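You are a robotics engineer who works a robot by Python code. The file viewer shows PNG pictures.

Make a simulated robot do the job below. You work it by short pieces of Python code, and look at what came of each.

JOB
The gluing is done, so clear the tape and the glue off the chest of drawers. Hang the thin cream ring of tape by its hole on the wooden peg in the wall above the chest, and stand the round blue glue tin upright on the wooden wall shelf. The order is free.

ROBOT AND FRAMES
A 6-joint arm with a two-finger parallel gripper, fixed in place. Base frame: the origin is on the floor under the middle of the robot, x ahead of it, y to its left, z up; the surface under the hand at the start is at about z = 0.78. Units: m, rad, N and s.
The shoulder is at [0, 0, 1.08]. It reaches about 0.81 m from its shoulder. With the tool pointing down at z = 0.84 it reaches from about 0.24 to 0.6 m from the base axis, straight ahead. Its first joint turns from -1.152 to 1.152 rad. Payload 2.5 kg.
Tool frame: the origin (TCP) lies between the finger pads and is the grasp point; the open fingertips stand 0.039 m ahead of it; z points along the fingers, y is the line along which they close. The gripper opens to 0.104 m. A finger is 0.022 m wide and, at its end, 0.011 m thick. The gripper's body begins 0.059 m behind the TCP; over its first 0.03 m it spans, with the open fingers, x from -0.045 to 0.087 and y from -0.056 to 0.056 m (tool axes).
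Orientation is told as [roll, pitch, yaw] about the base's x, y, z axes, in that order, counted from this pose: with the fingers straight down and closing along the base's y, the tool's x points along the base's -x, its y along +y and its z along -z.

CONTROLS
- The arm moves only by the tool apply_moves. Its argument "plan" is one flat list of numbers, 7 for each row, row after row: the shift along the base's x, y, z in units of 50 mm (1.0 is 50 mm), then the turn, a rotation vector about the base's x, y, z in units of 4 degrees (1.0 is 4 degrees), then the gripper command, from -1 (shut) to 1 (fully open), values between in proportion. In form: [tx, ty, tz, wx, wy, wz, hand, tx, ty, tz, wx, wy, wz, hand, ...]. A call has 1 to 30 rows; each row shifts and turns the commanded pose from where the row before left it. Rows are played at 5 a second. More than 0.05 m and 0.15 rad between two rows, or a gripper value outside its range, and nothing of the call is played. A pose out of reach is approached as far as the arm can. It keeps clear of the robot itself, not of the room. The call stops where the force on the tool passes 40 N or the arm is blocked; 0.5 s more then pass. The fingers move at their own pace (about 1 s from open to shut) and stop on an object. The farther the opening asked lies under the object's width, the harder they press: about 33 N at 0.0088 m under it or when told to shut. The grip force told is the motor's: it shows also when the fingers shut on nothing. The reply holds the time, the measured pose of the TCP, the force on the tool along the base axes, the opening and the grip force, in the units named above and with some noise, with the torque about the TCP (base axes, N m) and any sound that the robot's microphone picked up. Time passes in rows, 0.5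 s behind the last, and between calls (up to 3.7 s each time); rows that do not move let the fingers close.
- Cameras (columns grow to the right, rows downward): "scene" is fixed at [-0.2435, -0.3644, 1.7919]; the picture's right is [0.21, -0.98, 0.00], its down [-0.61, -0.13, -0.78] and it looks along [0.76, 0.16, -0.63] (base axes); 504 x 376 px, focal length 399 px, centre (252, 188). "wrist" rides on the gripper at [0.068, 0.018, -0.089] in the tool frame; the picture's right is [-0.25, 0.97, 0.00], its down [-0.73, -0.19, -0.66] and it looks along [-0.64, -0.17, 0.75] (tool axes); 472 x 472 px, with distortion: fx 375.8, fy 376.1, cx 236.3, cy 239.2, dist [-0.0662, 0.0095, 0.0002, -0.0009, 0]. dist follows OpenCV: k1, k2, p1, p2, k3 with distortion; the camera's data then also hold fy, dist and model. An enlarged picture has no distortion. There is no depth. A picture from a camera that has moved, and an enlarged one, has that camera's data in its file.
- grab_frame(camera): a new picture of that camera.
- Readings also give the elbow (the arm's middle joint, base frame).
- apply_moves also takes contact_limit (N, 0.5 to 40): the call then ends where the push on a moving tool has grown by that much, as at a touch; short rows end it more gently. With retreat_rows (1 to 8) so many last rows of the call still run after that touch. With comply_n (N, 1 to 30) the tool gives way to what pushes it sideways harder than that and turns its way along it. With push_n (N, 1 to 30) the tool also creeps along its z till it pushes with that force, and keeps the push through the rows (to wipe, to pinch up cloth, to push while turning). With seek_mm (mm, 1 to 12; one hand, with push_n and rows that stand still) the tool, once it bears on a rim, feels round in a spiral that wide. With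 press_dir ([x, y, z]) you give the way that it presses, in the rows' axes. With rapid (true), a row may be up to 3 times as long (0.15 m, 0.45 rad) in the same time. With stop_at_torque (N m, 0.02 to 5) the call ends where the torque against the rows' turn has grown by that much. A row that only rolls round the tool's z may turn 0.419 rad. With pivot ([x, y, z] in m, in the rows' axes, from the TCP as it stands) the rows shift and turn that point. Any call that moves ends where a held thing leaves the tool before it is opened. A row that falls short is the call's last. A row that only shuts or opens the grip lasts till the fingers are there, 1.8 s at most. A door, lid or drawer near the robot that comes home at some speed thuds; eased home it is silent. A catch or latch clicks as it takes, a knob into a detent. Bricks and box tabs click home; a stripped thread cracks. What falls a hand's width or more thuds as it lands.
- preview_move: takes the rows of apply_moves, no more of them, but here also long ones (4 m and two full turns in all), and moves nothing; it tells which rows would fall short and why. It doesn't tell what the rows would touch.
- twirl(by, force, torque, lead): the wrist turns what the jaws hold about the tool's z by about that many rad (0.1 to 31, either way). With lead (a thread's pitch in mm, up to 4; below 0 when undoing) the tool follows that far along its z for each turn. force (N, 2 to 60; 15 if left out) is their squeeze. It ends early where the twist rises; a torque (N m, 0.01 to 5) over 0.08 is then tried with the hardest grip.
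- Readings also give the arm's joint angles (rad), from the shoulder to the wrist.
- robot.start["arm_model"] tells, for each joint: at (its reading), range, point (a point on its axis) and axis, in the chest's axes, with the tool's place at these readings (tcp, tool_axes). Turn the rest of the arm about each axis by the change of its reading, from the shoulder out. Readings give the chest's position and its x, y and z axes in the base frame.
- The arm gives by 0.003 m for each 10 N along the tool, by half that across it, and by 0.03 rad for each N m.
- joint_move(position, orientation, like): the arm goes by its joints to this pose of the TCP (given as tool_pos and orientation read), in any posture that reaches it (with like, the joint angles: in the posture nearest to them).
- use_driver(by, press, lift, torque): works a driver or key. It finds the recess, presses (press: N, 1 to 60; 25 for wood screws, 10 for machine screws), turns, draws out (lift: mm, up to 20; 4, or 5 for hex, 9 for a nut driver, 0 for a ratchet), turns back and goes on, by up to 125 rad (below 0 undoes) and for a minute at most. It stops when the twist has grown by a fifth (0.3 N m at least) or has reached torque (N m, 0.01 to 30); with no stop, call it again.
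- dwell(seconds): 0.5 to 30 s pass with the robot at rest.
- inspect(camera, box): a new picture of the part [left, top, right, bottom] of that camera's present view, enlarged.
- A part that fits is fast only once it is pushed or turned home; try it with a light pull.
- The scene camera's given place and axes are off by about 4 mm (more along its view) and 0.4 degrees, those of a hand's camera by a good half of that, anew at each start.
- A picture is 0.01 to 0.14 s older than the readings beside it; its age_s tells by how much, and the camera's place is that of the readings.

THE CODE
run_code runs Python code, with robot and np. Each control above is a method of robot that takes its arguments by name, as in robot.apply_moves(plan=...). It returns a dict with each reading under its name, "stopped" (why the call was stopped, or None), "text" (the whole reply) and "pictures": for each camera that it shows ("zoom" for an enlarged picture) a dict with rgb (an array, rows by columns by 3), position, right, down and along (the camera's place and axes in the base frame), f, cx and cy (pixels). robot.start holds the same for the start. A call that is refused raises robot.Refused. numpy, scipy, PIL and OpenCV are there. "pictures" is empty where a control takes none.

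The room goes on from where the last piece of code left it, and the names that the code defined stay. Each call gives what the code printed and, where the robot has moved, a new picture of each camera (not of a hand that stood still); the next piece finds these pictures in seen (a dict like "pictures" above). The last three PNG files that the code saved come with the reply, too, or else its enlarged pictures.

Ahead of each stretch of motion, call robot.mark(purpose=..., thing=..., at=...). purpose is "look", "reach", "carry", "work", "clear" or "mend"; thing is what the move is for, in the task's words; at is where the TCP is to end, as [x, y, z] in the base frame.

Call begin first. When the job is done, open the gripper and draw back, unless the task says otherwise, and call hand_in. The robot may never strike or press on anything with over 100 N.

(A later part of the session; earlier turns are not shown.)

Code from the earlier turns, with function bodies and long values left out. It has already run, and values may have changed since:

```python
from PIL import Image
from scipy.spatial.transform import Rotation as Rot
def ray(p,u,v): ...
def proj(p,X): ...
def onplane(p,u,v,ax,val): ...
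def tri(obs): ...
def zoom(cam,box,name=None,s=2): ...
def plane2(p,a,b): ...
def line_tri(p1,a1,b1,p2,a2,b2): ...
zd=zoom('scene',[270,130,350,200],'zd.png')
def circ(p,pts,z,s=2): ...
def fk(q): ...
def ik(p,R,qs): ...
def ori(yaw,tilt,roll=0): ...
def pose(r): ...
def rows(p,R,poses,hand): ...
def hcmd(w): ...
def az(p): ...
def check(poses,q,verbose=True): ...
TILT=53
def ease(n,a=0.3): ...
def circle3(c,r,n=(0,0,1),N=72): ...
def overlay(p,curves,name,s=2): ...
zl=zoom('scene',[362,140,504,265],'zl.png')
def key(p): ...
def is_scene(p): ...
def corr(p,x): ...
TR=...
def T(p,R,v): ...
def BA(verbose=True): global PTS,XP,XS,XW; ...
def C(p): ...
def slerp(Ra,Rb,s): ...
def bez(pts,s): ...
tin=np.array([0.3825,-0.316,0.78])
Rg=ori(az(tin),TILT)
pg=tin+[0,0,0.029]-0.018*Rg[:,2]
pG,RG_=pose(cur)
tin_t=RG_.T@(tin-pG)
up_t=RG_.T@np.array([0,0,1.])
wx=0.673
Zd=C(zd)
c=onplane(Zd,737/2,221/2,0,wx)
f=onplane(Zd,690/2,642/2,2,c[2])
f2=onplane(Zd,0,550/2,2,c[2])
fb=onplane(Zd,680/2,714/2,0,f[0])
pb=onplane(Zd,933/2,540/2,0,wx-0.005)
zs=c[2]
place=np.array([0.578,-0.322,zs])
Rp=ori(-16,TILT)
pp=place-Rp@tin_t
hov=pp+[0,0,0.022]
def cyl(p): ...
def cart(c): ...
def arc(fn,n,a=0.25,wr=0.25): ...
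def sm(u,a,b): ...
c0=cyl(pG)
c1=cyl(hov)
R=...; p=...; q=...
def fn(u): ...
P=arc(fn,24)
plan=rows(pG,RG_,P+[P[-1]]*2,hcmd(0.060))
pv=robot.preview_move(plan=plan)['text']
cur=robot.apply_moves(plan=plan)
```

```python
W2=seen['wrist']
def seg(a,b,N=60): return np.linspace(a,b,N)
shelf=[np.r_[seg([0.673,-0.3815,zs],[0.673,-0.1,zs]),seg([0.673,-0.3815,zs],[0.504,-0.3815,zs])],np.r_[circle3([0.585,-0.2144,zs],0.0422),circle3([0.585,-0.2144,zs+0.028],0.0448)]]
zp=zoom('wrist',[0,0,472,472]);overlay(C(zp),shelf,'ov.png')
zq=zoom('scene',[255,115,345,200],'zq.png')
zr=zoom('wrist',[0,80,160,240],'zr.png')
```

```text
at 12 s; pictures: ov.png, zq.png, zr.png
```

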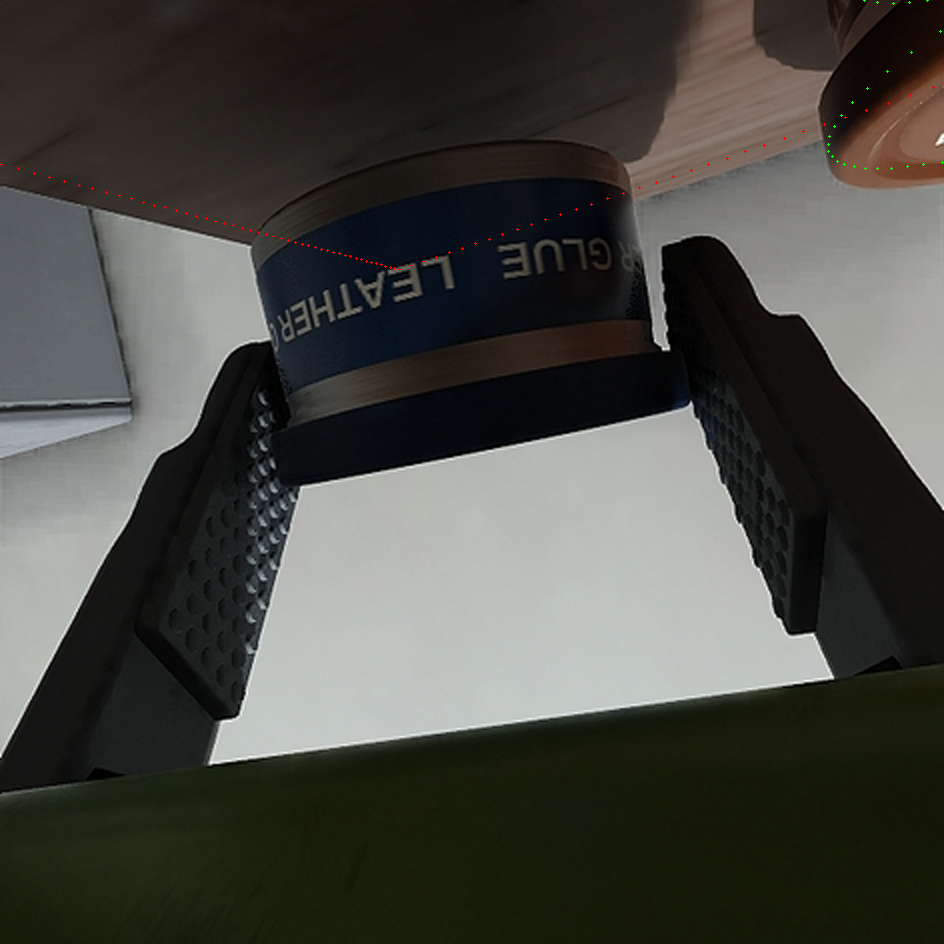

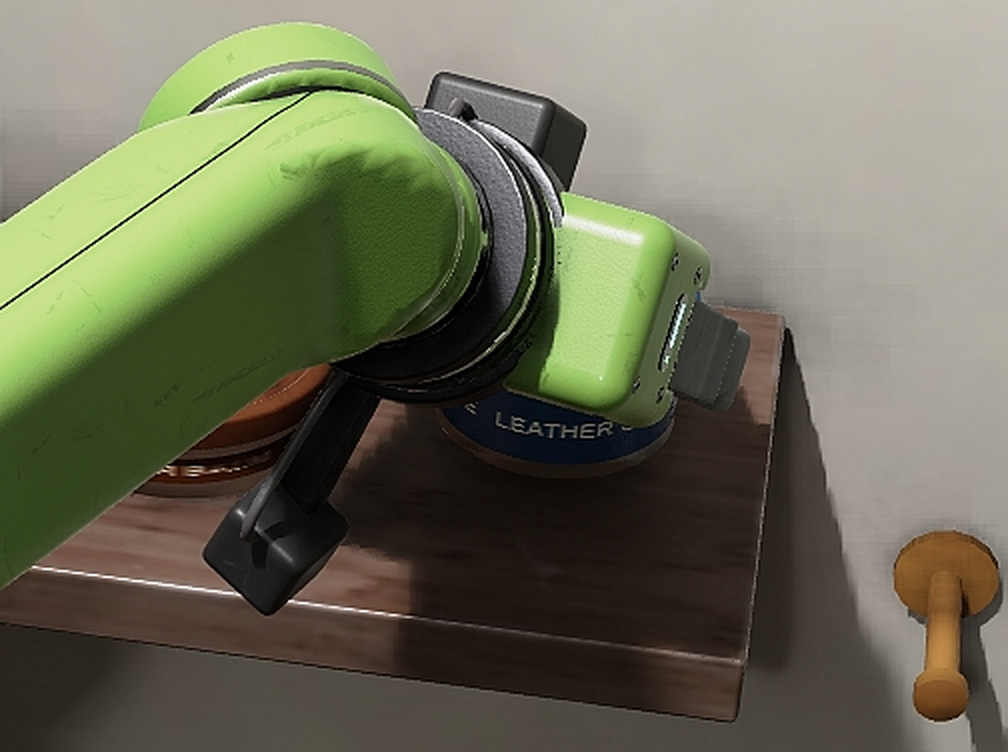

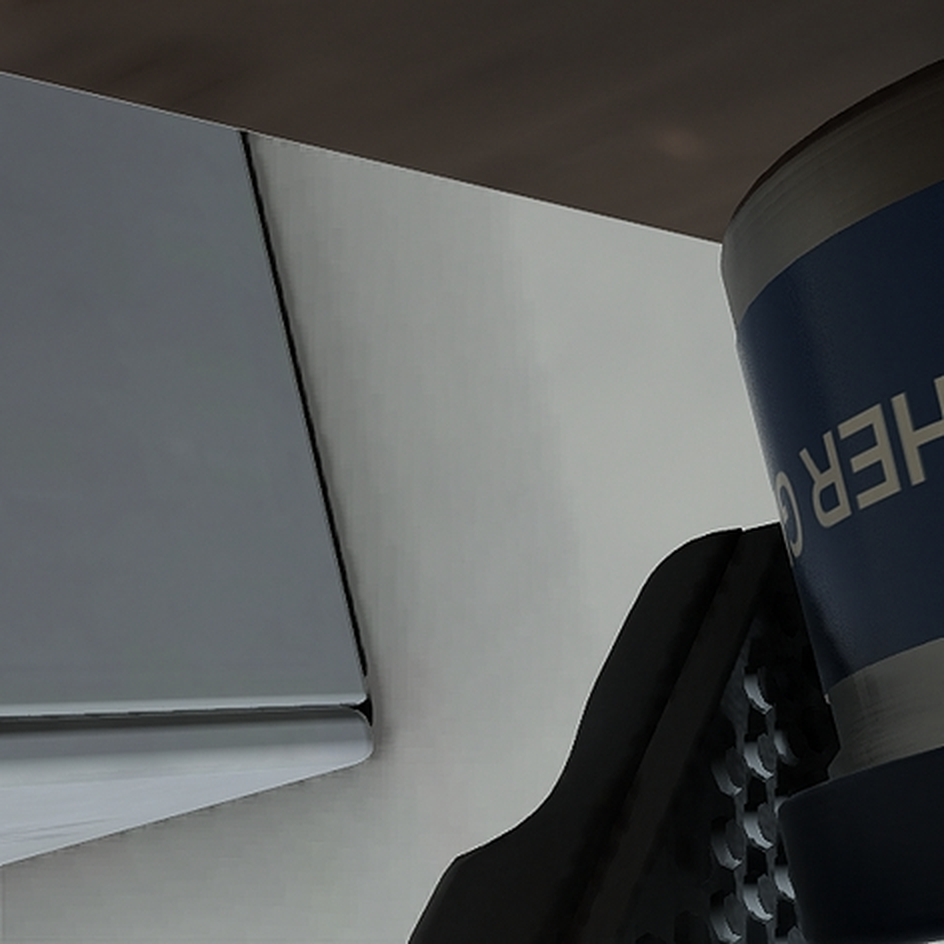

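```python
TR['cabTL']=[(zl,291,60),(zr,372,760)]
h=hcmd(0.060)
plan=[]
for dz in (0.005,0.005,0.004,0.003,0.002,0.002,0.002,0.002,0.002): plan+=[0,0,-dz/0.05,0,0,0,h]
robot.mark(purpose='carry',thing='round blue glue tin',at=[float(pp[0]),float(pp[1]),float(pp[2]+0.003)])
cur=robot.apply_moves(plan=plan,contact_limit=3);print(cur['text'])
```

```text
t: 13.8
tool_pos: [0.564, -0.3171, 1.2502]
orientation: [-0.004, -0.924, -0.281]
ft_force: [0.7, 0.3, -0.6]
moment: [0.01, -0.03, 0.02]
opening: 0.074
finger_force: 32.8
joint angles: [0.59, 0.641, 0.0, 0.852, 0.112, 0.909, -0.684]
elbow: [0.1817, -0.1213, 1.3299]
joints allow a turn about the tool's z of: [3.665, -2.269]
chest position: [-0.0002, 0.0, 1.0802]
chest axes: [[1.0, 0.0, 0.0], [0.0, 1.0, 0.0], [0.0, 0.0, 1.0]]
stopped in row 7: the force on the tool changed by as much as was asked; the commanded pose now lies on the row's line, as far along as the tool got
at 14 s; pictures: scene, wrist
```

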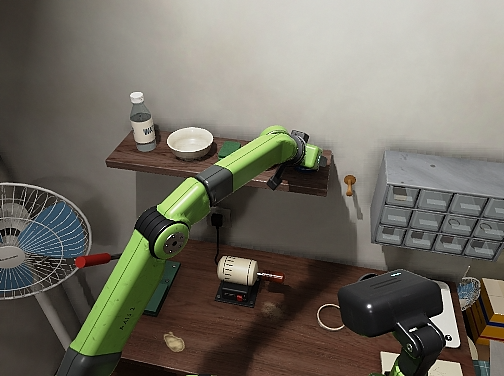

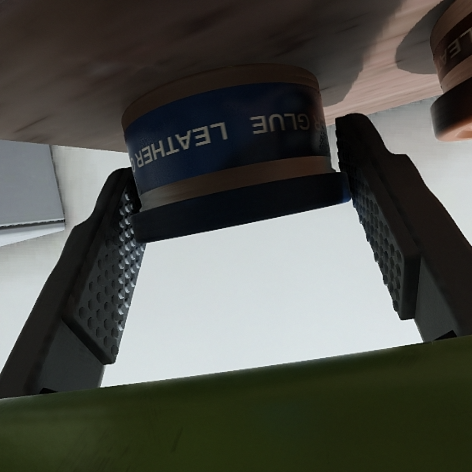

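```python
cur=robot.dwell(seconds=0.5);print(cur['text'])
zs1=zoom('wrist',[100,20,360,200],'a.png')
zs2=zoom('wrist',[0,0,472,472],'b.png')
```

```text
t: 14.4
tool_pos: [0.564, -0.3171, 1.2502]
orientation: [-0.004, -0.924, -0.281]
ft_force: [-0.8, 0.5, -0.4]
mean force: [-0.31, 0.35, -0.52]
moment: [-0.02, 0.0, -0.01]
opening: 0.074
finger_force: 33.0
joint angles: [0.59, 0.641, 0.0, 0.852, 0.112, 0.909, -0.684]
elbow: [0.1817, -0.1213, 1.3299]
chest position: [-0.0002, 0.0, 1.0802]
chest axes: [[1.0, 0.0, 0.0], [0.0, 1.0, 0.0], [0.0, 0.0, 1.0]]
at 14 s; pictures: scene, wrist, a.png, b.png
```

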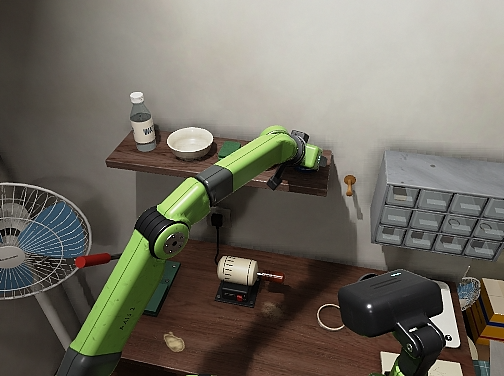

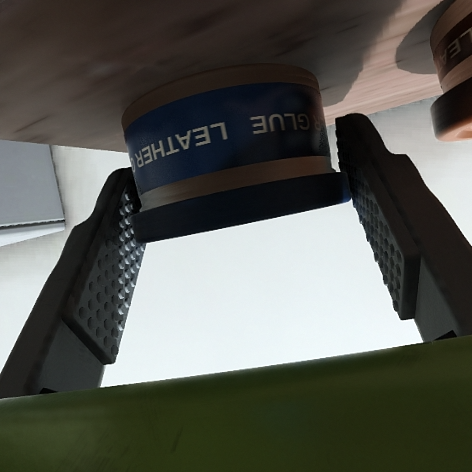

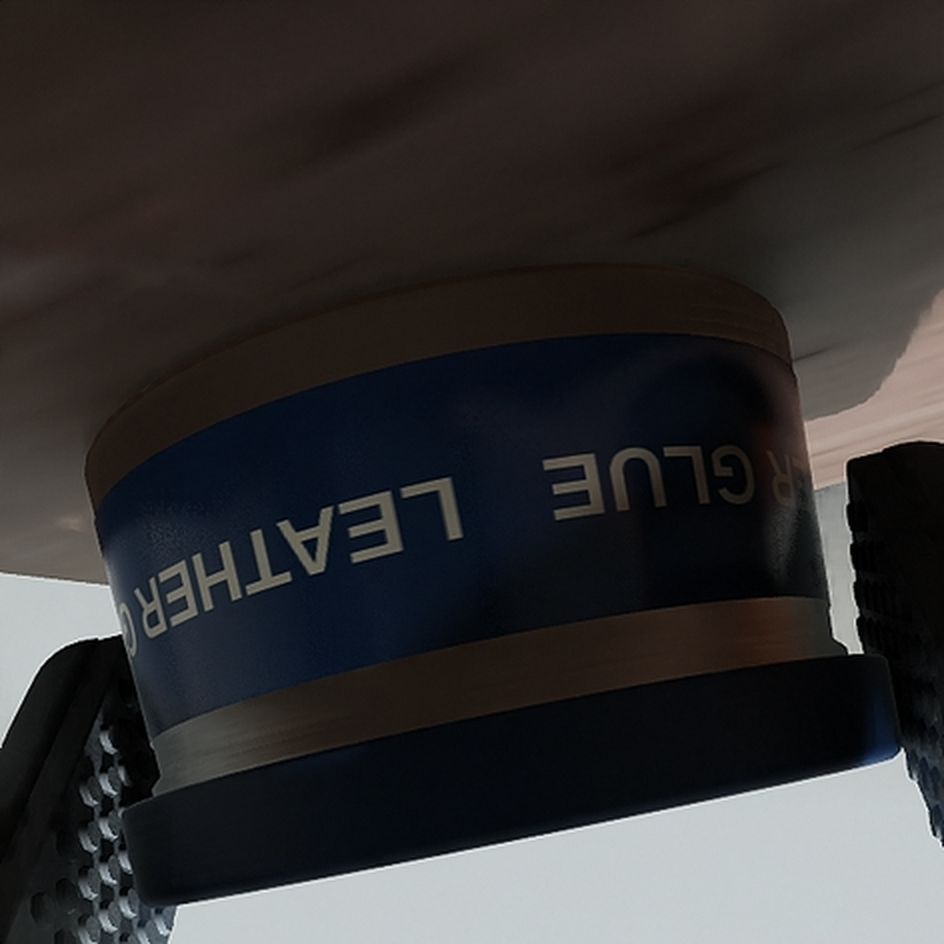

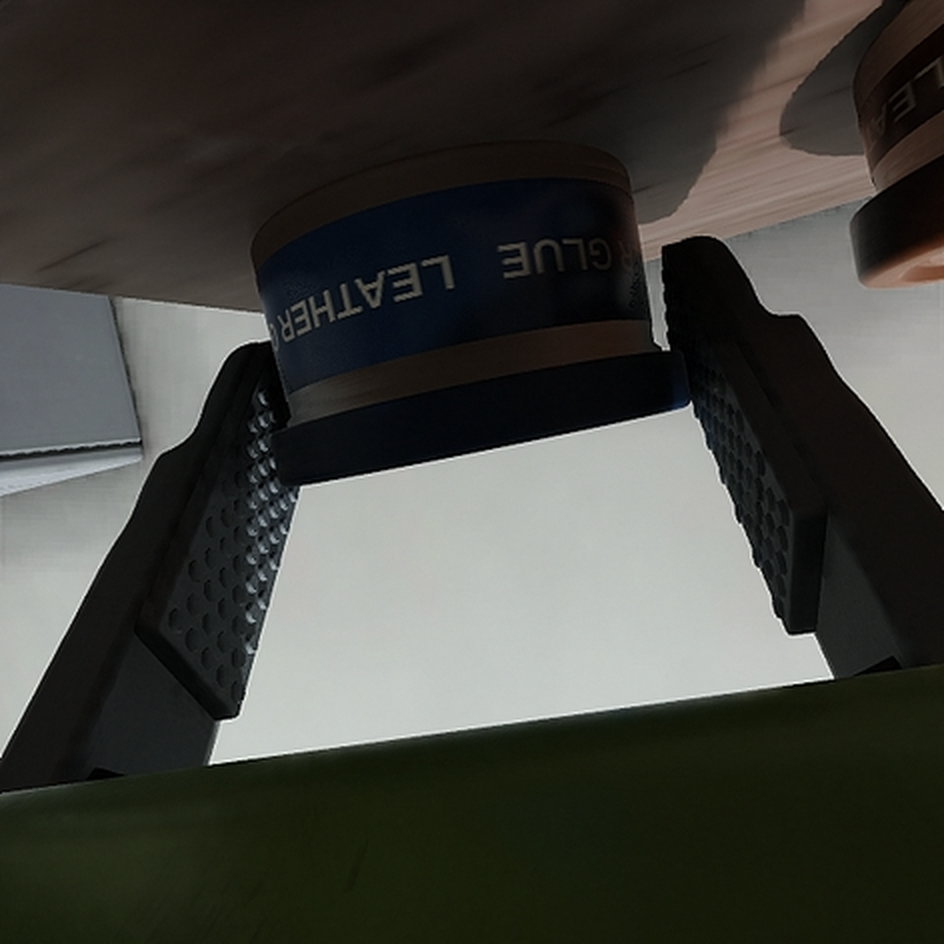

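```python
BA(False);print(PTS['cabTL'],PTS['cabFL'],PTS['cabBL'])
zs=1.2095
Zd=C(zd);print('shelf at touch height',onplane(Zd,737/2,221/2,2,zs),onplane(Zd,690/2,642/2,2,zs))
BOX={'shelf':([0.496,-0.381,1.188],[0.68,0.25,1.21]),'cab':([0.51,-0.82,1.028],[0.68,-0.509,1.23]),'wall':([0.665,-1,0],[0.8,1,2]),'top':([0.2,-0.83,0],[0.68,0.18,0.78])}
def grid(lo,hi,n=4): return np.array(np.meshgrid(*[np.linspace(a,b,n) for a,b in zip(lo,hi)])).reshape(3,-1).T
def handpts(w):
    h=w/2
    return np.r_[grid([-.011,h,0.015],[.011,h+.011,.039],3),grid([-.011,-h-.011,0.015],[.011,-h,.039],3),
      grid([-.012,h,-.055],[.012,h+.018,.015],3),grid([-.012,-h-.018,-.055],[.012,-h,.015],3),
      grid([-.03,-.058,-.11],[.03,.058,-.059],6),grid([-.05,-.02,-.11],[0,.02,-.059],3),grid([.05,-.005,-.12],[.1,.04,-.07],4),grid([-.04,-.04,-.25],[.04,.04,-.11],5)]
def clear(p,R,w,extra=None):
    X=handpts(w)
    if extra is not None: X=np.r_[X,extra]
    X=p+X@R.T
    return {k:round(float(np.linalg.norm(np.maximum(0,np.maximum(np.array(lo)-X,X-np.array(hi))),axis=1).min()),3) for k,(lo,hi) in BOX.items()}
ring=np.array([0.455,-0.4465,0.78]);TH=17
Rr=ori(az(ring),TH);er=np.r_[ring[:2]/np.hypot(*ring[:2]),0]
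pr=ring-0.009*er+[0,0,0.0405+0.0012];prer=pr-0.045*Rr[:,2]
p,R=pose(cur)
back=p-0.075*R[:,2]+[-0.01,0,-0.005]
cb=cyl(back);c1=cyl(prer)
def fn(u):
    if u<0.15: return p+(back-p)*u/0.15,R
    u=(u-0.15)/0.85
    c=bez([cb,cb+[-0.06,-2,0.03],[0.45,-37,1.25],[0.50,-42,1.05],c1+[-0.025,0,0.07],c1],u)
    w=sm(u,0,0.6)
    return cart(c),ori(c[1]*w-16.1*(1-w),TILT+(TH-TILT)*sm(u,0,0.8))
P=arc(fn,25,0.2)
H=np.interp(np.arange(25),[6,12],[0.091,0.104])
q=np.array(cur['joint angles'])
for (a,b),w in zip(P,H):
    q,e=ik(a,b,q);print(a,q.round(2),round(e,4),clear(a,b,w))
print(robot.preview_move(plan=rows(p,R,P,1))['text'])
```

```text
cost 9.09548524685638 scene [ 0.0026 -0.0038 -0.0028 -0.001  -0.0001  0.0087] wrist [ 0.0012  0.0006  0.0008 -0.0008 -0.0012 -0.0003]
[ 0.6667 -0.5124  1.2293] [ 0.5294 -0.5114  1.0308] [ 0.6708 -0.5143  1.0316]
shelf at touch height [ 0.6659 -0.3813  1.2095] [ 0.4983 -0.381   1.2095]
[ 0.56   -0.3161  1.2526] [ 0.59  0.62  0.    0.88  0.11  0.9  -0.69] 0.0 {'shelf': 0.01, 'cab': 0.128, 'wall': 0.053, 'top': 0.435}
[ 0.5483 -0.3132  1.2595] [ 0.6   0.58  0.    0.93  0.13  0.89 -0.7 ] 0.0 {'shelf': 0.017, 'cab': 0.132, 'wall': 0.065, 'top': 0.442}
[ 0.5302 -0.3086  1.2703] [ 0.61  0.51  0.    1.01  0.15  0.89 -0.72] 0.0 {'shelf': 0.028, 'cab': 0.138, 'wall': 0.083, 'top': 0.453}
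[ 0.5074 -0.3029  1.284 ] [ 0.63  0.43  0.    1.08  0.17  0.9  -0.75] 0.0 {'shelf': 0.042, 'cab': 0.146, 'wall': 0.106, 'top': 0.466}
[ 0.481  -0.297   1.2953] [ 0.66  0.35  0.    1.16  0.18  0.92 -0.78] 0.0 {'shelf': 0.053, 'cab': 0.156, 'wall': 0.132, 'top': 0.478}
[ 0.4543 -0.2931  1.2919] [ 0.68  0.28  0.    1.26  0.14  0.93 -0.76] 0.0 {'shelf': 0.049, 'cab': 0.162, 'wall': 0.158, 'top': 0.479}
[ 0.4344 -0.2922  1.2779] [ 0.68  0.24  0.    1.33  0.08  0.93 -0.7 ] 0.0 {'shelf': 0.04, 'cab': 0.166, 'wall': 0.177, 'top': 0.463}
[ 0.4203 -0.2936  1.259 ] [ 0.68  0.23  0.    1.39  0.01  0.93 -0.62] 0.0 {'shelf': 0.035, 'cab': 0.17, 'wall': 0.189, 'top': 0.443}
[ 0.4103 -0.2966  1.2376] [ 0.68  0.23  0.    1.44 -0.05  0.92 -0.54] 0.0 {'shelf': 0.03, 'cab': 0.174, 'wall': 0.198, 'top': 0.421}
[ 0.4031 -0.3009  1.2148] [ 0.68  0.25  0.    1.47 -0.1   0.91 -0.47] 0.0 {'shelf': 0.035, 'cab': 0.177, 'wall': 0.204, 'top': 0.397}
[ 0.3983 -0.3063  1.1909] [ 0.68  0.27  0.    1.5  -0.15  0.91 -0.4 ] 0.0 {'shelf': 0.045, 'cab': 0.179, 'wall': 0.208, 'top': 0.372}
[ 0.3952 -0.3127  1.1662] [ 0.69  0.31  0.    1.51 -0.18  0.9  -0.34] 0.0 {'shelf': 0.054, 'cab': 0.18, 'wall': 0.21, 'top': 0.347}
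[ 0.3937 -0.3201  1.1408] [ 0.69  0.36  0.    1.52 -0.21  0.89 -0.29] 0.0 {'shelf': 0.064, 'cab': 0.179, 'wall': 0.211, 'top': 0.321}
[ 0.3935 -0.3284  1.1147] [ 0.7   0.42  0.    1.51 -0.22  0.88 -0.25] 0.0 {'shelf': 0.065, 'cab': 0.177, 'wall': 0.211, 'top': 0.295}
[ 0.3946 -0.3377  1.088 ] [ 0.71  0.48  0.    1.5  -0.23  0.88 -0.23] 0.0 {'shelf': 0.069, 'cab': 0.173, 'wall': 0.21, 'top': 0.268}
[ 0.3969 -0.3479  1.0609] [ 0.72  0.55  0.    1.47 -0.23  0.87 -0.23] 0.0 {'shelf': 0.071, 'cab': 0.167, 'wall': 0.208, 'top': 0.241}
[ 0.4002 -0.3588  1.0338] [ 0.73  0.63  0.    1.43 -0.23  0.86 -0.23] 0.0 {'shelf': 0.076, 'cab': 0.156, 'wall': 0.205, 'top': 0.213}
[ 0.4044 -0.3703  1.0065] [ 0.74  0.71  0.    1.38 -0.22  0.86 -0.22] 0.0 {'shelf': 0.077, 'cab': 0.143, 'wall': 0.201, 'top': 0.186}
[ 0.4096 -0.3825  0.9793] [ 0.75  0.79  0.    1.33 -0.22  0.85 -0.22] 0.0 {'shelf': 0.075, 'cab': 0.13, 'wall': 0.196, 'top': 0.159}
[ 0.4157 -0.3949  0.9521] [ 0.76  0.87  0.    1.27 -0.22  0.83 -0.22] 0.0 {'shelf': 0.073, 'cab': 0.116, 'wall': 0.19, 'top': 0.132}
[ 0.4224 -0.4072  0.9254] [ 0.77  0.95  0.    1.2  -0.21  0.81 -0.21] 0.0 {'shelf': 0.072, 'cab': 0.108, 'wall': 0.183, 'top': 0.105}
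[ 0.429  -0.4179  0.9013] [ 0.77  1.03  0.    1.12 -0.21  0.81 -0.21] 0.0 {'shelf': 0.073, 'cab': 0.104, 'wall': 0.176, 'top': 0.081}
[ 0.4345 -0.4256  0.882 ] [ 0.78  1.1   0.    1.05 -0.21  0.81 -0.21] 0.0 {'shelf': 0.08, 'cab': 0.1, 'wall': 0.17, 'top': 0.061}
[ 0.438  -0.4298  0.8692] [ 0.78  1.14  0.    1.01 -0.21  0.81 -0.21] 0.0 {'shelf': 0.087, 'cab': 0.099, 'wall': 0.167, 'top': 0.049}
[ 0.4392 -0.431   0.8647] [ 0.78  1.16  0.    0.99 -0.21  0.81 -0.21] 0.0 {'shelf': 0.09, 'cab': 0.1, 'wall': 0.165, 'top': 0.044}
every row is in reach
at 14 s; pictures: scene, wrist
```

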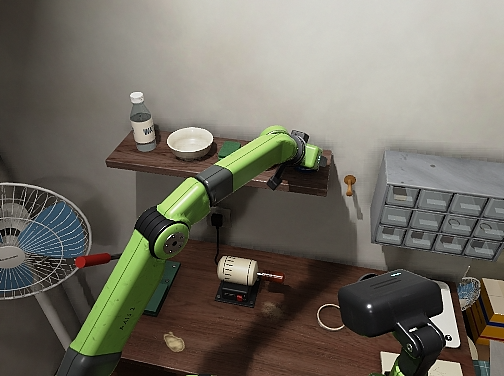

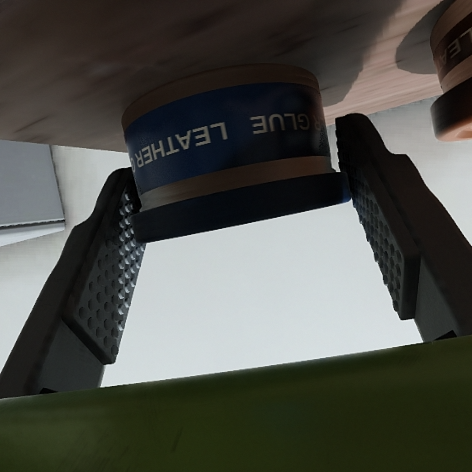

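```python
P1=[(p,R)]+[(p+(back-p)*s,R) for s in ease(5)]
robot.mark(purpose='clear',thing='round blue glue tin',at=[float(x) for x in back])
cur=robot.apply_moves(plan=rows(p,R,P1,hcmd(0.091)));print(cur['text'])
Image.fromarray(cur['pictures']['wrist']['rgb']).save('a.png') if cur['pictures'] else None
assert cur['stopped'] is None and cur['opening']>0.085
P=arc(lambda u:fn(0.15+0.85*u),20,0.2)
plan=rows(back,R,P,[hcmd(w) for w in np.interp(np.arange(20),[3,6],[0.091,0.104])])
robot.mark(purpose='reach',thing='thin cream ring of tape',at=[float(x) for x in pr])
cur=robot.apply_moves(plan=plan);print(cur['text'],prer)
```

```text
t: 16.2
tool_pos: [0.4964, -0.3005, 1.2885]
orientation: [-0.002, -0.926, -0.28]
ft_force: [-0.5, -0.1, -0.7]
moment: [-0.02, 0.01, 0.0]
opening: 0.0908
finger_force: 0.1
joint angles: [0.646, 0.396, 0.0, 1.124, 0.18, 0.901, -0.771]
elbow: [0.1203, -0.0896, 1.3736]
joints allow a turn about the tool's z of: [3.665, -2.094]
chest position: [-0.0002, 0.0, 1.0802]
chest axes: [[1.0, 0.0, 0.0], [0.0, 1.0, 0.0], [0.0, 0.0, 1.0]]
t: 20.5
tool_pos: [0.4366, -0.4308, 0.865]
orientation: [0.009, -0.294, -0.773]
ft_force: [-0.2, -0.4, -1.0]
moment: [-0.02, -0.04, -0.02]
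opening: 0.1036
finger_force: 0.1
joint angles: [0.782, 1.154, 0.0, 0.995, -0.195, 0.815, -0.234]
elbow: [0.2218, -0.2209, 1.1894]
joints allow a turn about the tool's z of: [3.142, -2.793]
chest position: [-0.0002, 0.0, 1.0802]
chest axes: [[1.0, 0.0, 0.0], [0.0, 1.0, 0.0], [0.0, 0.0, 1.0]] [ 0.4392 -0.431   0.8647]
at 21 s; pictures: scene, wrist
```

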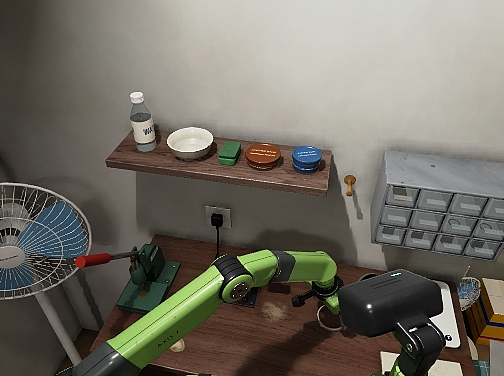

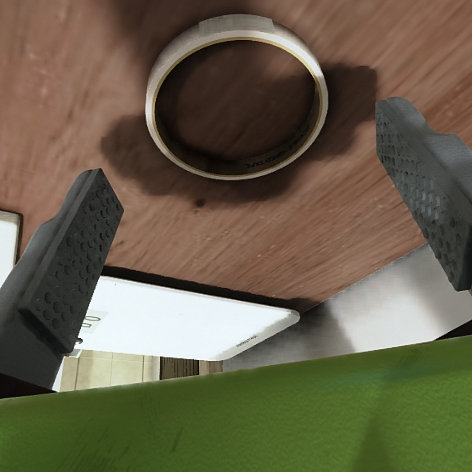

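```python
zt_=zoom('wrist',[135,0,335,200],'a.png')
overlay(C(zt_),[circle3([0.455,-0.4465,0.7905],0.0418),circle3([0.455,-0.4465,0.78],0.0418)],'ov.png')
zu=zoom('scene',[270,130,365,200],'b.png')
```

```text
at 21 s; pictures: a.png, ov.png, b.png
```

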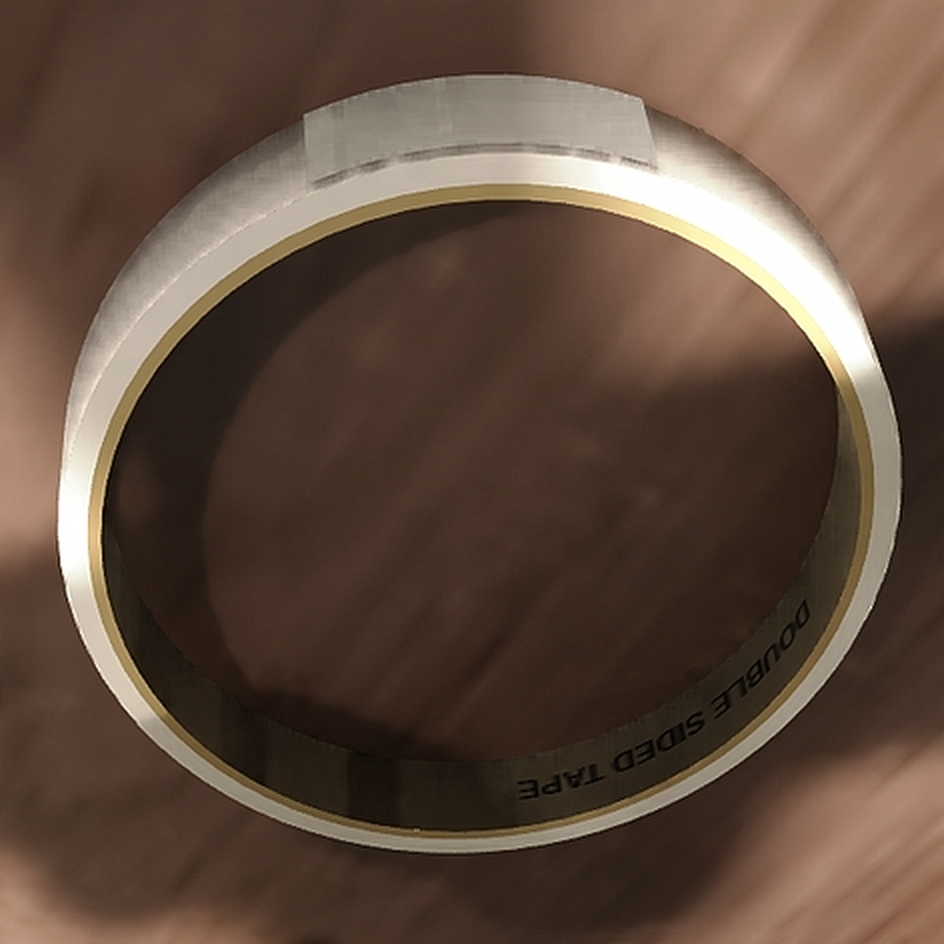

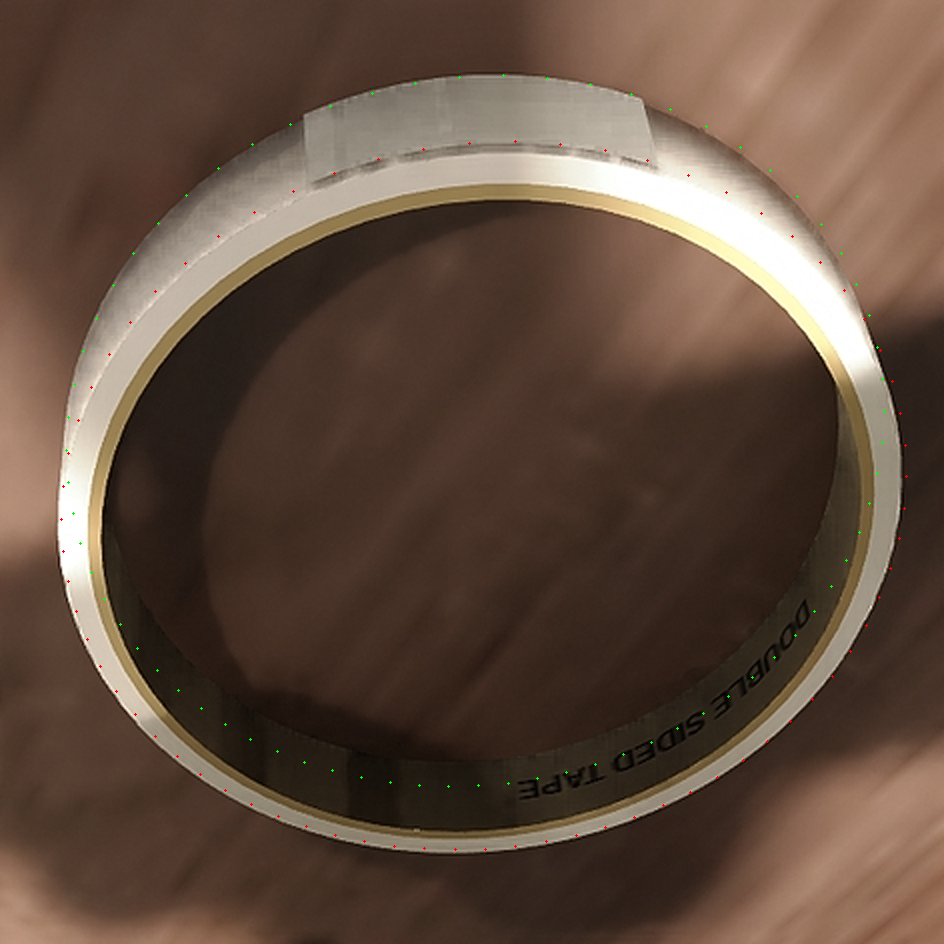

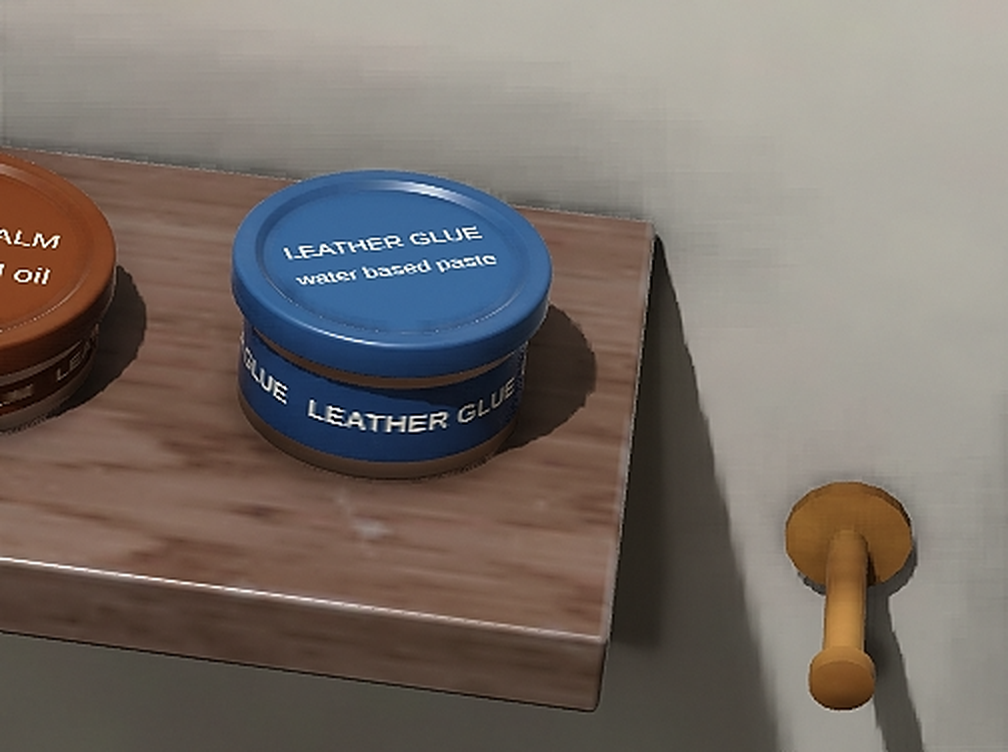

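```python
p,R=pose(cur);pc=0.35*p+0.65*prer
P=[(pc+(pr-pc)*s,slerp(R,Rr,min(1,2*s))) for s in ease(7)]
robot.mark(purpose='reach',thing='thin cream ring of tape',at=[float(x) for x in pr])
cur=robot.apply_moves(plan=rows(pc,R,P,1),contact_limit=4);print(cur['text'],pr)
p,R=pose(cur)
print('tips',[T(p,R,[0.011,s*0.052,0.039]) for s in (-1,1)],'ring in tool',R.T@(ring+[0,0,0.0055]-p))
if abs(p[2]-pr[2])<0.0015 and np.linalg.norm(p-pr)<0.004:
    cur=robot.apply_moves(plan=[0,0,0,0,0,0,hcmd(0.078)]);print(cur['text'])
```

```text
t: 22.9
tool_pos: [0.4493, -0.4407, 0.8219]
orientation: [-0.004, -0.295, -0.779]
ft_force: [-0.4, -0.7, 0.0]
moment: [0.0, -0.03, 0.01]
opening: 0.1036
finger_force: 0.1
joint angles: [0.775, 1.3, 0.0, 0.833, -0.223, 0.829, -0.208]
elbow: [0.2326, -0.2304, 1.1404]
joints allow a turn about the tool's z of: [3.142, -2.793]
chest position: [-0.0002, 0.0, 1.0802]
chest axes: [[1.0, 0.0, 0.0], [0.0, 1.0, 0.0], [0.0, 0.0, 1.0]] [ 0.4486 -0.4402  0.8217]
tips [array([ 0.4132, -0.4783,  0.7816]), array([ 0.4863, -0.4044,  0.7812])] ring in tool [0.0028 0.     0.0372]
t: 23.7
tool_pos: [0.4494, -0.4406, 0.8219]
orientation: [-0.004, -0.295, -0.779]
ft_force: [0.2, -0.6, -0.4]
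mean force: [-0.18, 0.08, 0.28]
moment: [-0.01, 0.01, 0.03]
opening: 0.0841
finger_force: 18.2
joint angles: [0.775, 1.302, 0.0, 0.833, -0.223, 0.829, -0.208]
elbow: [0.2331, -0.2304, 1.1413]
joints allow a turn about the tool's z of: [3.142, -2.793]
chest position: [-0.0002, 0.0, 1.0802]
chest axes: [[1.0, 0.0, 0.0], [0.0, 1.0, 0.0], [0.0, 0.0, 1.0]]
at 24 s; pictures: scene, wrist
```

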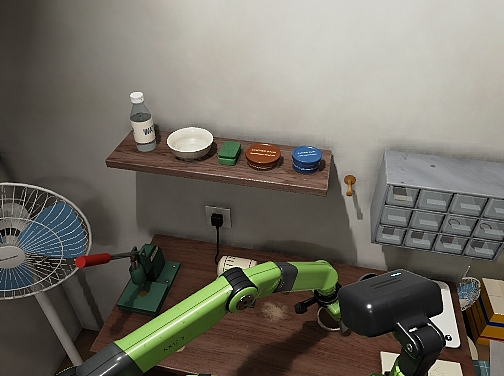

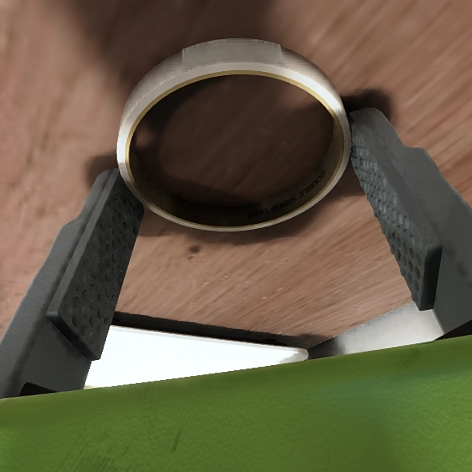

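```python
pG,RG_=pose(cur);W3=seen['wrist']
ring_t=RG_.T@(ring+[0,0,0.0055]-pG);n_t=RG_.T@np.array([0,0,-1.]);print(ring_t,n_t)
Zd=C(zd);wx=0.666
pb=onplane(Zd,933/2,540/2,0,wx-0.005);tip=onplane(Zd,927/2,688/2,2,pb[2]);print('peg',pb,tip,'knob d',np.linalg.norm(onplane(Zd,893/2,684/2,0,tip[0])-onplane(Zd,961/2,684/2,0,tip[0])),'shaft',np.linalg.norm(onplane(Zd,911/2,600/2,2,tip[2])-onplane(Zd,951/2,600/2,2,tip[2])))
Rh=ori(-17,90,90);print(Rh@n_t)
cpre=np.array([0.57,pb[1],1.104]);ppre=cpre-Rh@ring_t
ringpts=np.r_[circle3(ring_t+0.0055*n_t,0.042,n_t,24),circle3(ring_t-0.0055*n_t,0.042,n_t,24)]
c0=cyl(pG);c1=cyl(ppre)
def fn(u):
    c=bez([c0,c0+[-0.005,0,0.10],[0.60,-42,1.0],cyl(ppre-[0.075,-0.02,0.005]),c1],u)
    w=sm(u,0.66,1.0)
    return cart(c),ori(c[1]*(1-w)-17*w,17+73*sm(u,0.05,0.85),90*sm(u,0.08,0.88))
P=arc(fn,26,0.2,0.25)
q=np.array(cur['joint angles'])
for (a,b) in P:
    q,e=ik(a,b,q);print(a,q.round(2),round(e,4),clear(a,b,0.084,ringpts))
plan=rows(pG,RG_,P,hcmd(0.078))
print(robot.preview_move(plan=plan)['text'])
```

```text
[ 0.0028 -0.0001  0.0372] [0.2907 0.0038 0.9568]
peg [ 0.661  -0.4412  1.1246] [ 0.6007 -0.4412  1.1246] knob d 0.016034212544446005 shaft 0.009961189827679693
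[ 1.     -0.0017  0.0038]
[ 0.4492 -0.4404  0.8265] [ 0.78  1.29  0.    0.84 -0.22  0.83 -0.22] 0.0 {'shelf': 0.119, 'cab': 0.107, 'wall': 0.162, 'top': 0.004}
[ 0.4488 -0.4396  0.84  ] [ 0.78  1.26  0.    0.86 -0.22  0.85 -0.22] 0.0 {'shelf': 0.107, 'cab': 0.103, 'wall': 0.163, 'top': 0.018}
[ 0.4483 -0.4376  0.8605] [ 0.77  1.2   0.    0.91 -0.22  0.84 -0.22] 0.0 {'shelf': 0.09, 'cab': 0.093, 'wall': 0.163, 'top': 0.038}
[ 0.448  -0.4347  0.8822] [ 0.77  1.12  0.    1.02 -0.19  0.75 -0.15] 0.0 {'shelf': 0.08, 'cab': 0.092, 'wall': 0.162, 'top': 0.058}
[ 0.4479 -0.4319  0.9009] [ 0.77  1.04  0.    1.14 -0.16  0.62 -0.05] 0.0 {'shelf': 0.081, 'cab': 0.093, 'wall': 0.159, 'top': 0.075}
[ 0.4481 -0.4294  0.9167] [ 0.76  0.98  0.    1.24 -0.12  0.49  0.06] 0.0 {'shelf': 0.088, 'cab': 0.092, 'wall': 0.156, 'top': 0.088}
[ 0.4485 -0.4271  0.9305] [ 0.76  0.93  0.    1.33 -0.09  0.35  0.18] 0.0 {'shelf': 0.097, 'cab': 0.093, 'wall': 0.153, 'top': 0.1}
[ 0.449  -0.4251  0.943 ] [ 0.76  0.88  0.    1.41 -0.06  0.22  0.3 ] 0.0 {'shelf': 0.105, 'cab': 0.097, 'wall': 0.151, 'top': 0.111}
[ 0.4497 -0.4233  0.9547] [ 0.76  0.85  0.    1.49 -0.02  0.09  0.42] 0.0 {'shelf': 0.111, 'cab': 0.093, 'wall': 0.149, 'top': 0.121}
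[ 0.4505 -0.4218  0.9658] [ 0.75  0.82  0.    1.55  0.01 -0.03  0.55] 0.0 {'shelf': 0.117, 'cab': 0.081, 'wall': 0.148, 'top': 0.131}
[ 0.4515 -0.4204  0.9764] [ 0.75  0.8   0.    1.61  0.04 -0.16  0.67] 0.0 {'shelf': 0.113, 'cab': 0.07, 'wall': 0.147, 'top': 0.141}
[ 0.4528 -0.4192  0.9867] [ 0.75  0.78  0.    1.65  0.07 -0.28  0.79] 0.0 {'shelf': 0.11, 'cab': 0.061, 'wall': 0.146, 'top': 0.149}
[ 0.4542 -0.4182  0.9968] [ 0.74  0.77  0.    1.7   0.1  -0.4   0.91] 0.0 {'shelf': 0.11, 'cab': 0.052, 'wall': 0.144, 'top': 0.157}
[ 0.4559 -0.4175  1.0067] [ 0.74  0.76  0.    1.73  0.13 -0.52  1.03] 0.0 {'shelf': 0.108, 'cab': 0.046, 'wall': 0.144, 'top': 0.166}
[ 0.4579 -0.4169  1.0167] [ 0.74  0.76  0.    1.76  0.16 -0.63  1.16] 0.0 {'shelf': 0.105, 'cab': 0.042, 'wall': 0.144, 'top': 0.175}
[ 0.4604 -0.4166  1.0266] [ 0.74  0.76  0.    1.77  0.19 -0.74  1.28] 0.0 {'shelf': 0.101, 'cab': 0.04, 'wall': 0.144, 'top': 0.185}
[ 0.4633 -0.4165  1.0367] [ 0.73  0.77  0.    1.79  0.22 -0.84  1.4 ] 0.0 {'shelf': 0.095, 'cab': 0.04, 'wall': 0.145, 'top': 0.195}
[ 0.467  -0.4168  1.0471] [ 0.73  0.77  0.    1.79  0.25 -0.94  1.52] 0.0 {'shelf': 0.086, 'cab': 0.038, 'wall': 0.144, 'top': 0.205}
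[ 0.4717 -0.4175  1.058 ] [ 0.73  0.79  0.    1.78  0.24 -1.02  1.65] 0.0 {'shelf': 0.075, 'cab': 0.035, 'wall': 0.141, 'top': 0.215}
[ 0.4777 -0.4188  1.0689] [ 0.75  0.8   0.    1.76  0.17 -1.08  1.81] 0.0 {'shelf': 0.064, 'cab': 0.031, 'wall': 0.136, 'top': 0.227}
[ 0.4852 -0.4206  1.0793] [ 0.78  0.81  0.    1.71  0.05 -1.11  1.96] 0.0 {'shelf': 0.055, 'cab': 0.029, 'wall': 0.13, 'top': 0.238}
[ 0.4945 -0.4231  1.0887] [ 0.81  0.83  0.    1.64 -0.12 -1.11  2.11] 0.0 {'shelf': 0.047, 'cab': 0.029, 'wall': 0.123, 'top': 0.249}
[ 0.5056 -0.4262  1.0963] [ 0.84  0.85  0.    1.56 -0.29 -1.08  2.24] 0.0 {'shelf': 0.042, 'cab': 0.029, 'wall': 0.115, 'top': 0.256}
[ 0.518  -0.4294  1.1014] [ 0.85  0.88  0.    1.46 -0.41 -1.05  2.33] 0.0 {'shelf': 0.038, 'cab': 0.028, 'wall': 0.104, 'top': 0.261}
[ 0.5291 -0.4321  1.1037] [ 0.84  0.9   0.    1.39 -0.46 -1.02  2.37] 0.0 {'shelf': 0.03, 'cab': 0.027, 'wall': 0.094, 'top': 0.264}
[ 0.5336 -0.4331  1.1041] [ 0.84  0.91  0.    1.37 -0.47 -1.01  2.38] 0.0 {'shelf': 0.028, 'cab': 0.026, 'wall': 0.089, 'top': 0.264}
every row is in reach
at 24 s; pictures: scene, wrist
```

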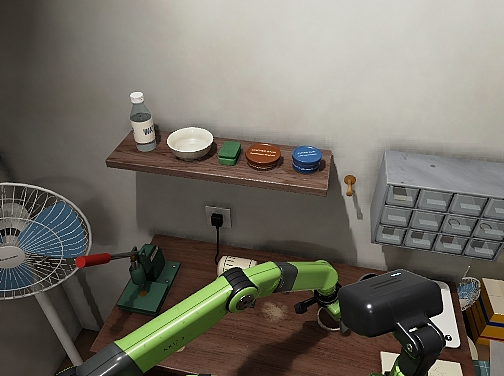

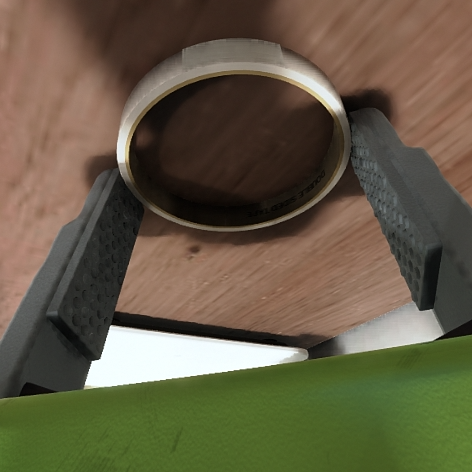

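```python
cfin=np.array([0.635,pb[1],1.1246+0.005-0.0378]);pfin=cfin-Rh@ring_t
robot.mark(purpose='carry',thing='thin cream ring of tape',at=[float(x) for x in pfin])
cur=robot.apply_moves(plan=plan);print(cur['text'],ppre)
p,R=pose(cur)
zv=zoom('wrist',[100,0,380,280],'a.png')
rc=p+R@ring_t;rn=R@n_t;print(rc,rn)
overlay(C(zv),[circle3(rc-0.0055*rn,0.042,rn),circle3(pb,0.016,[1,0,0],30),circle3(tip,0.008,[1,0,0],20)],'ov.png')
zw=zoom('scene',[300,155,400,240],'b.png')
```

```text
t: 29.3
tool_pos: [0.535, -0.4333, 1.1035]
orientation: [1.569, 0.0, -1.869]
ft_force: [0.1, 0.2, -0.1]
moment: [0.02, 0.0, -0.05]
opening: 0.0841
finger_force: 17.9
joint angles: [0.838, 0.913, 0.0, 1.374, -0.469, -1.011, 2.374]
elbow: [0.1871, -0.2092, 1.2594]
joints allow a turn about the tool's z of: [0.524, -5.236]
chest position: [-0.0002, 0.0, 1.0802]
chest axes: [[1.0, 0.0, 0.0], [0.0, 1.0, 0.0], [0.0, 0.0, 1.0]] [ 0.5336 -0.4331  1.1041]
[ 0.5714 -0.4415  1.1033] [ 1.     -0.0032  0.0021]
at 29 s; pictures: scene, wrist, a.png, ov.png, b.png
```

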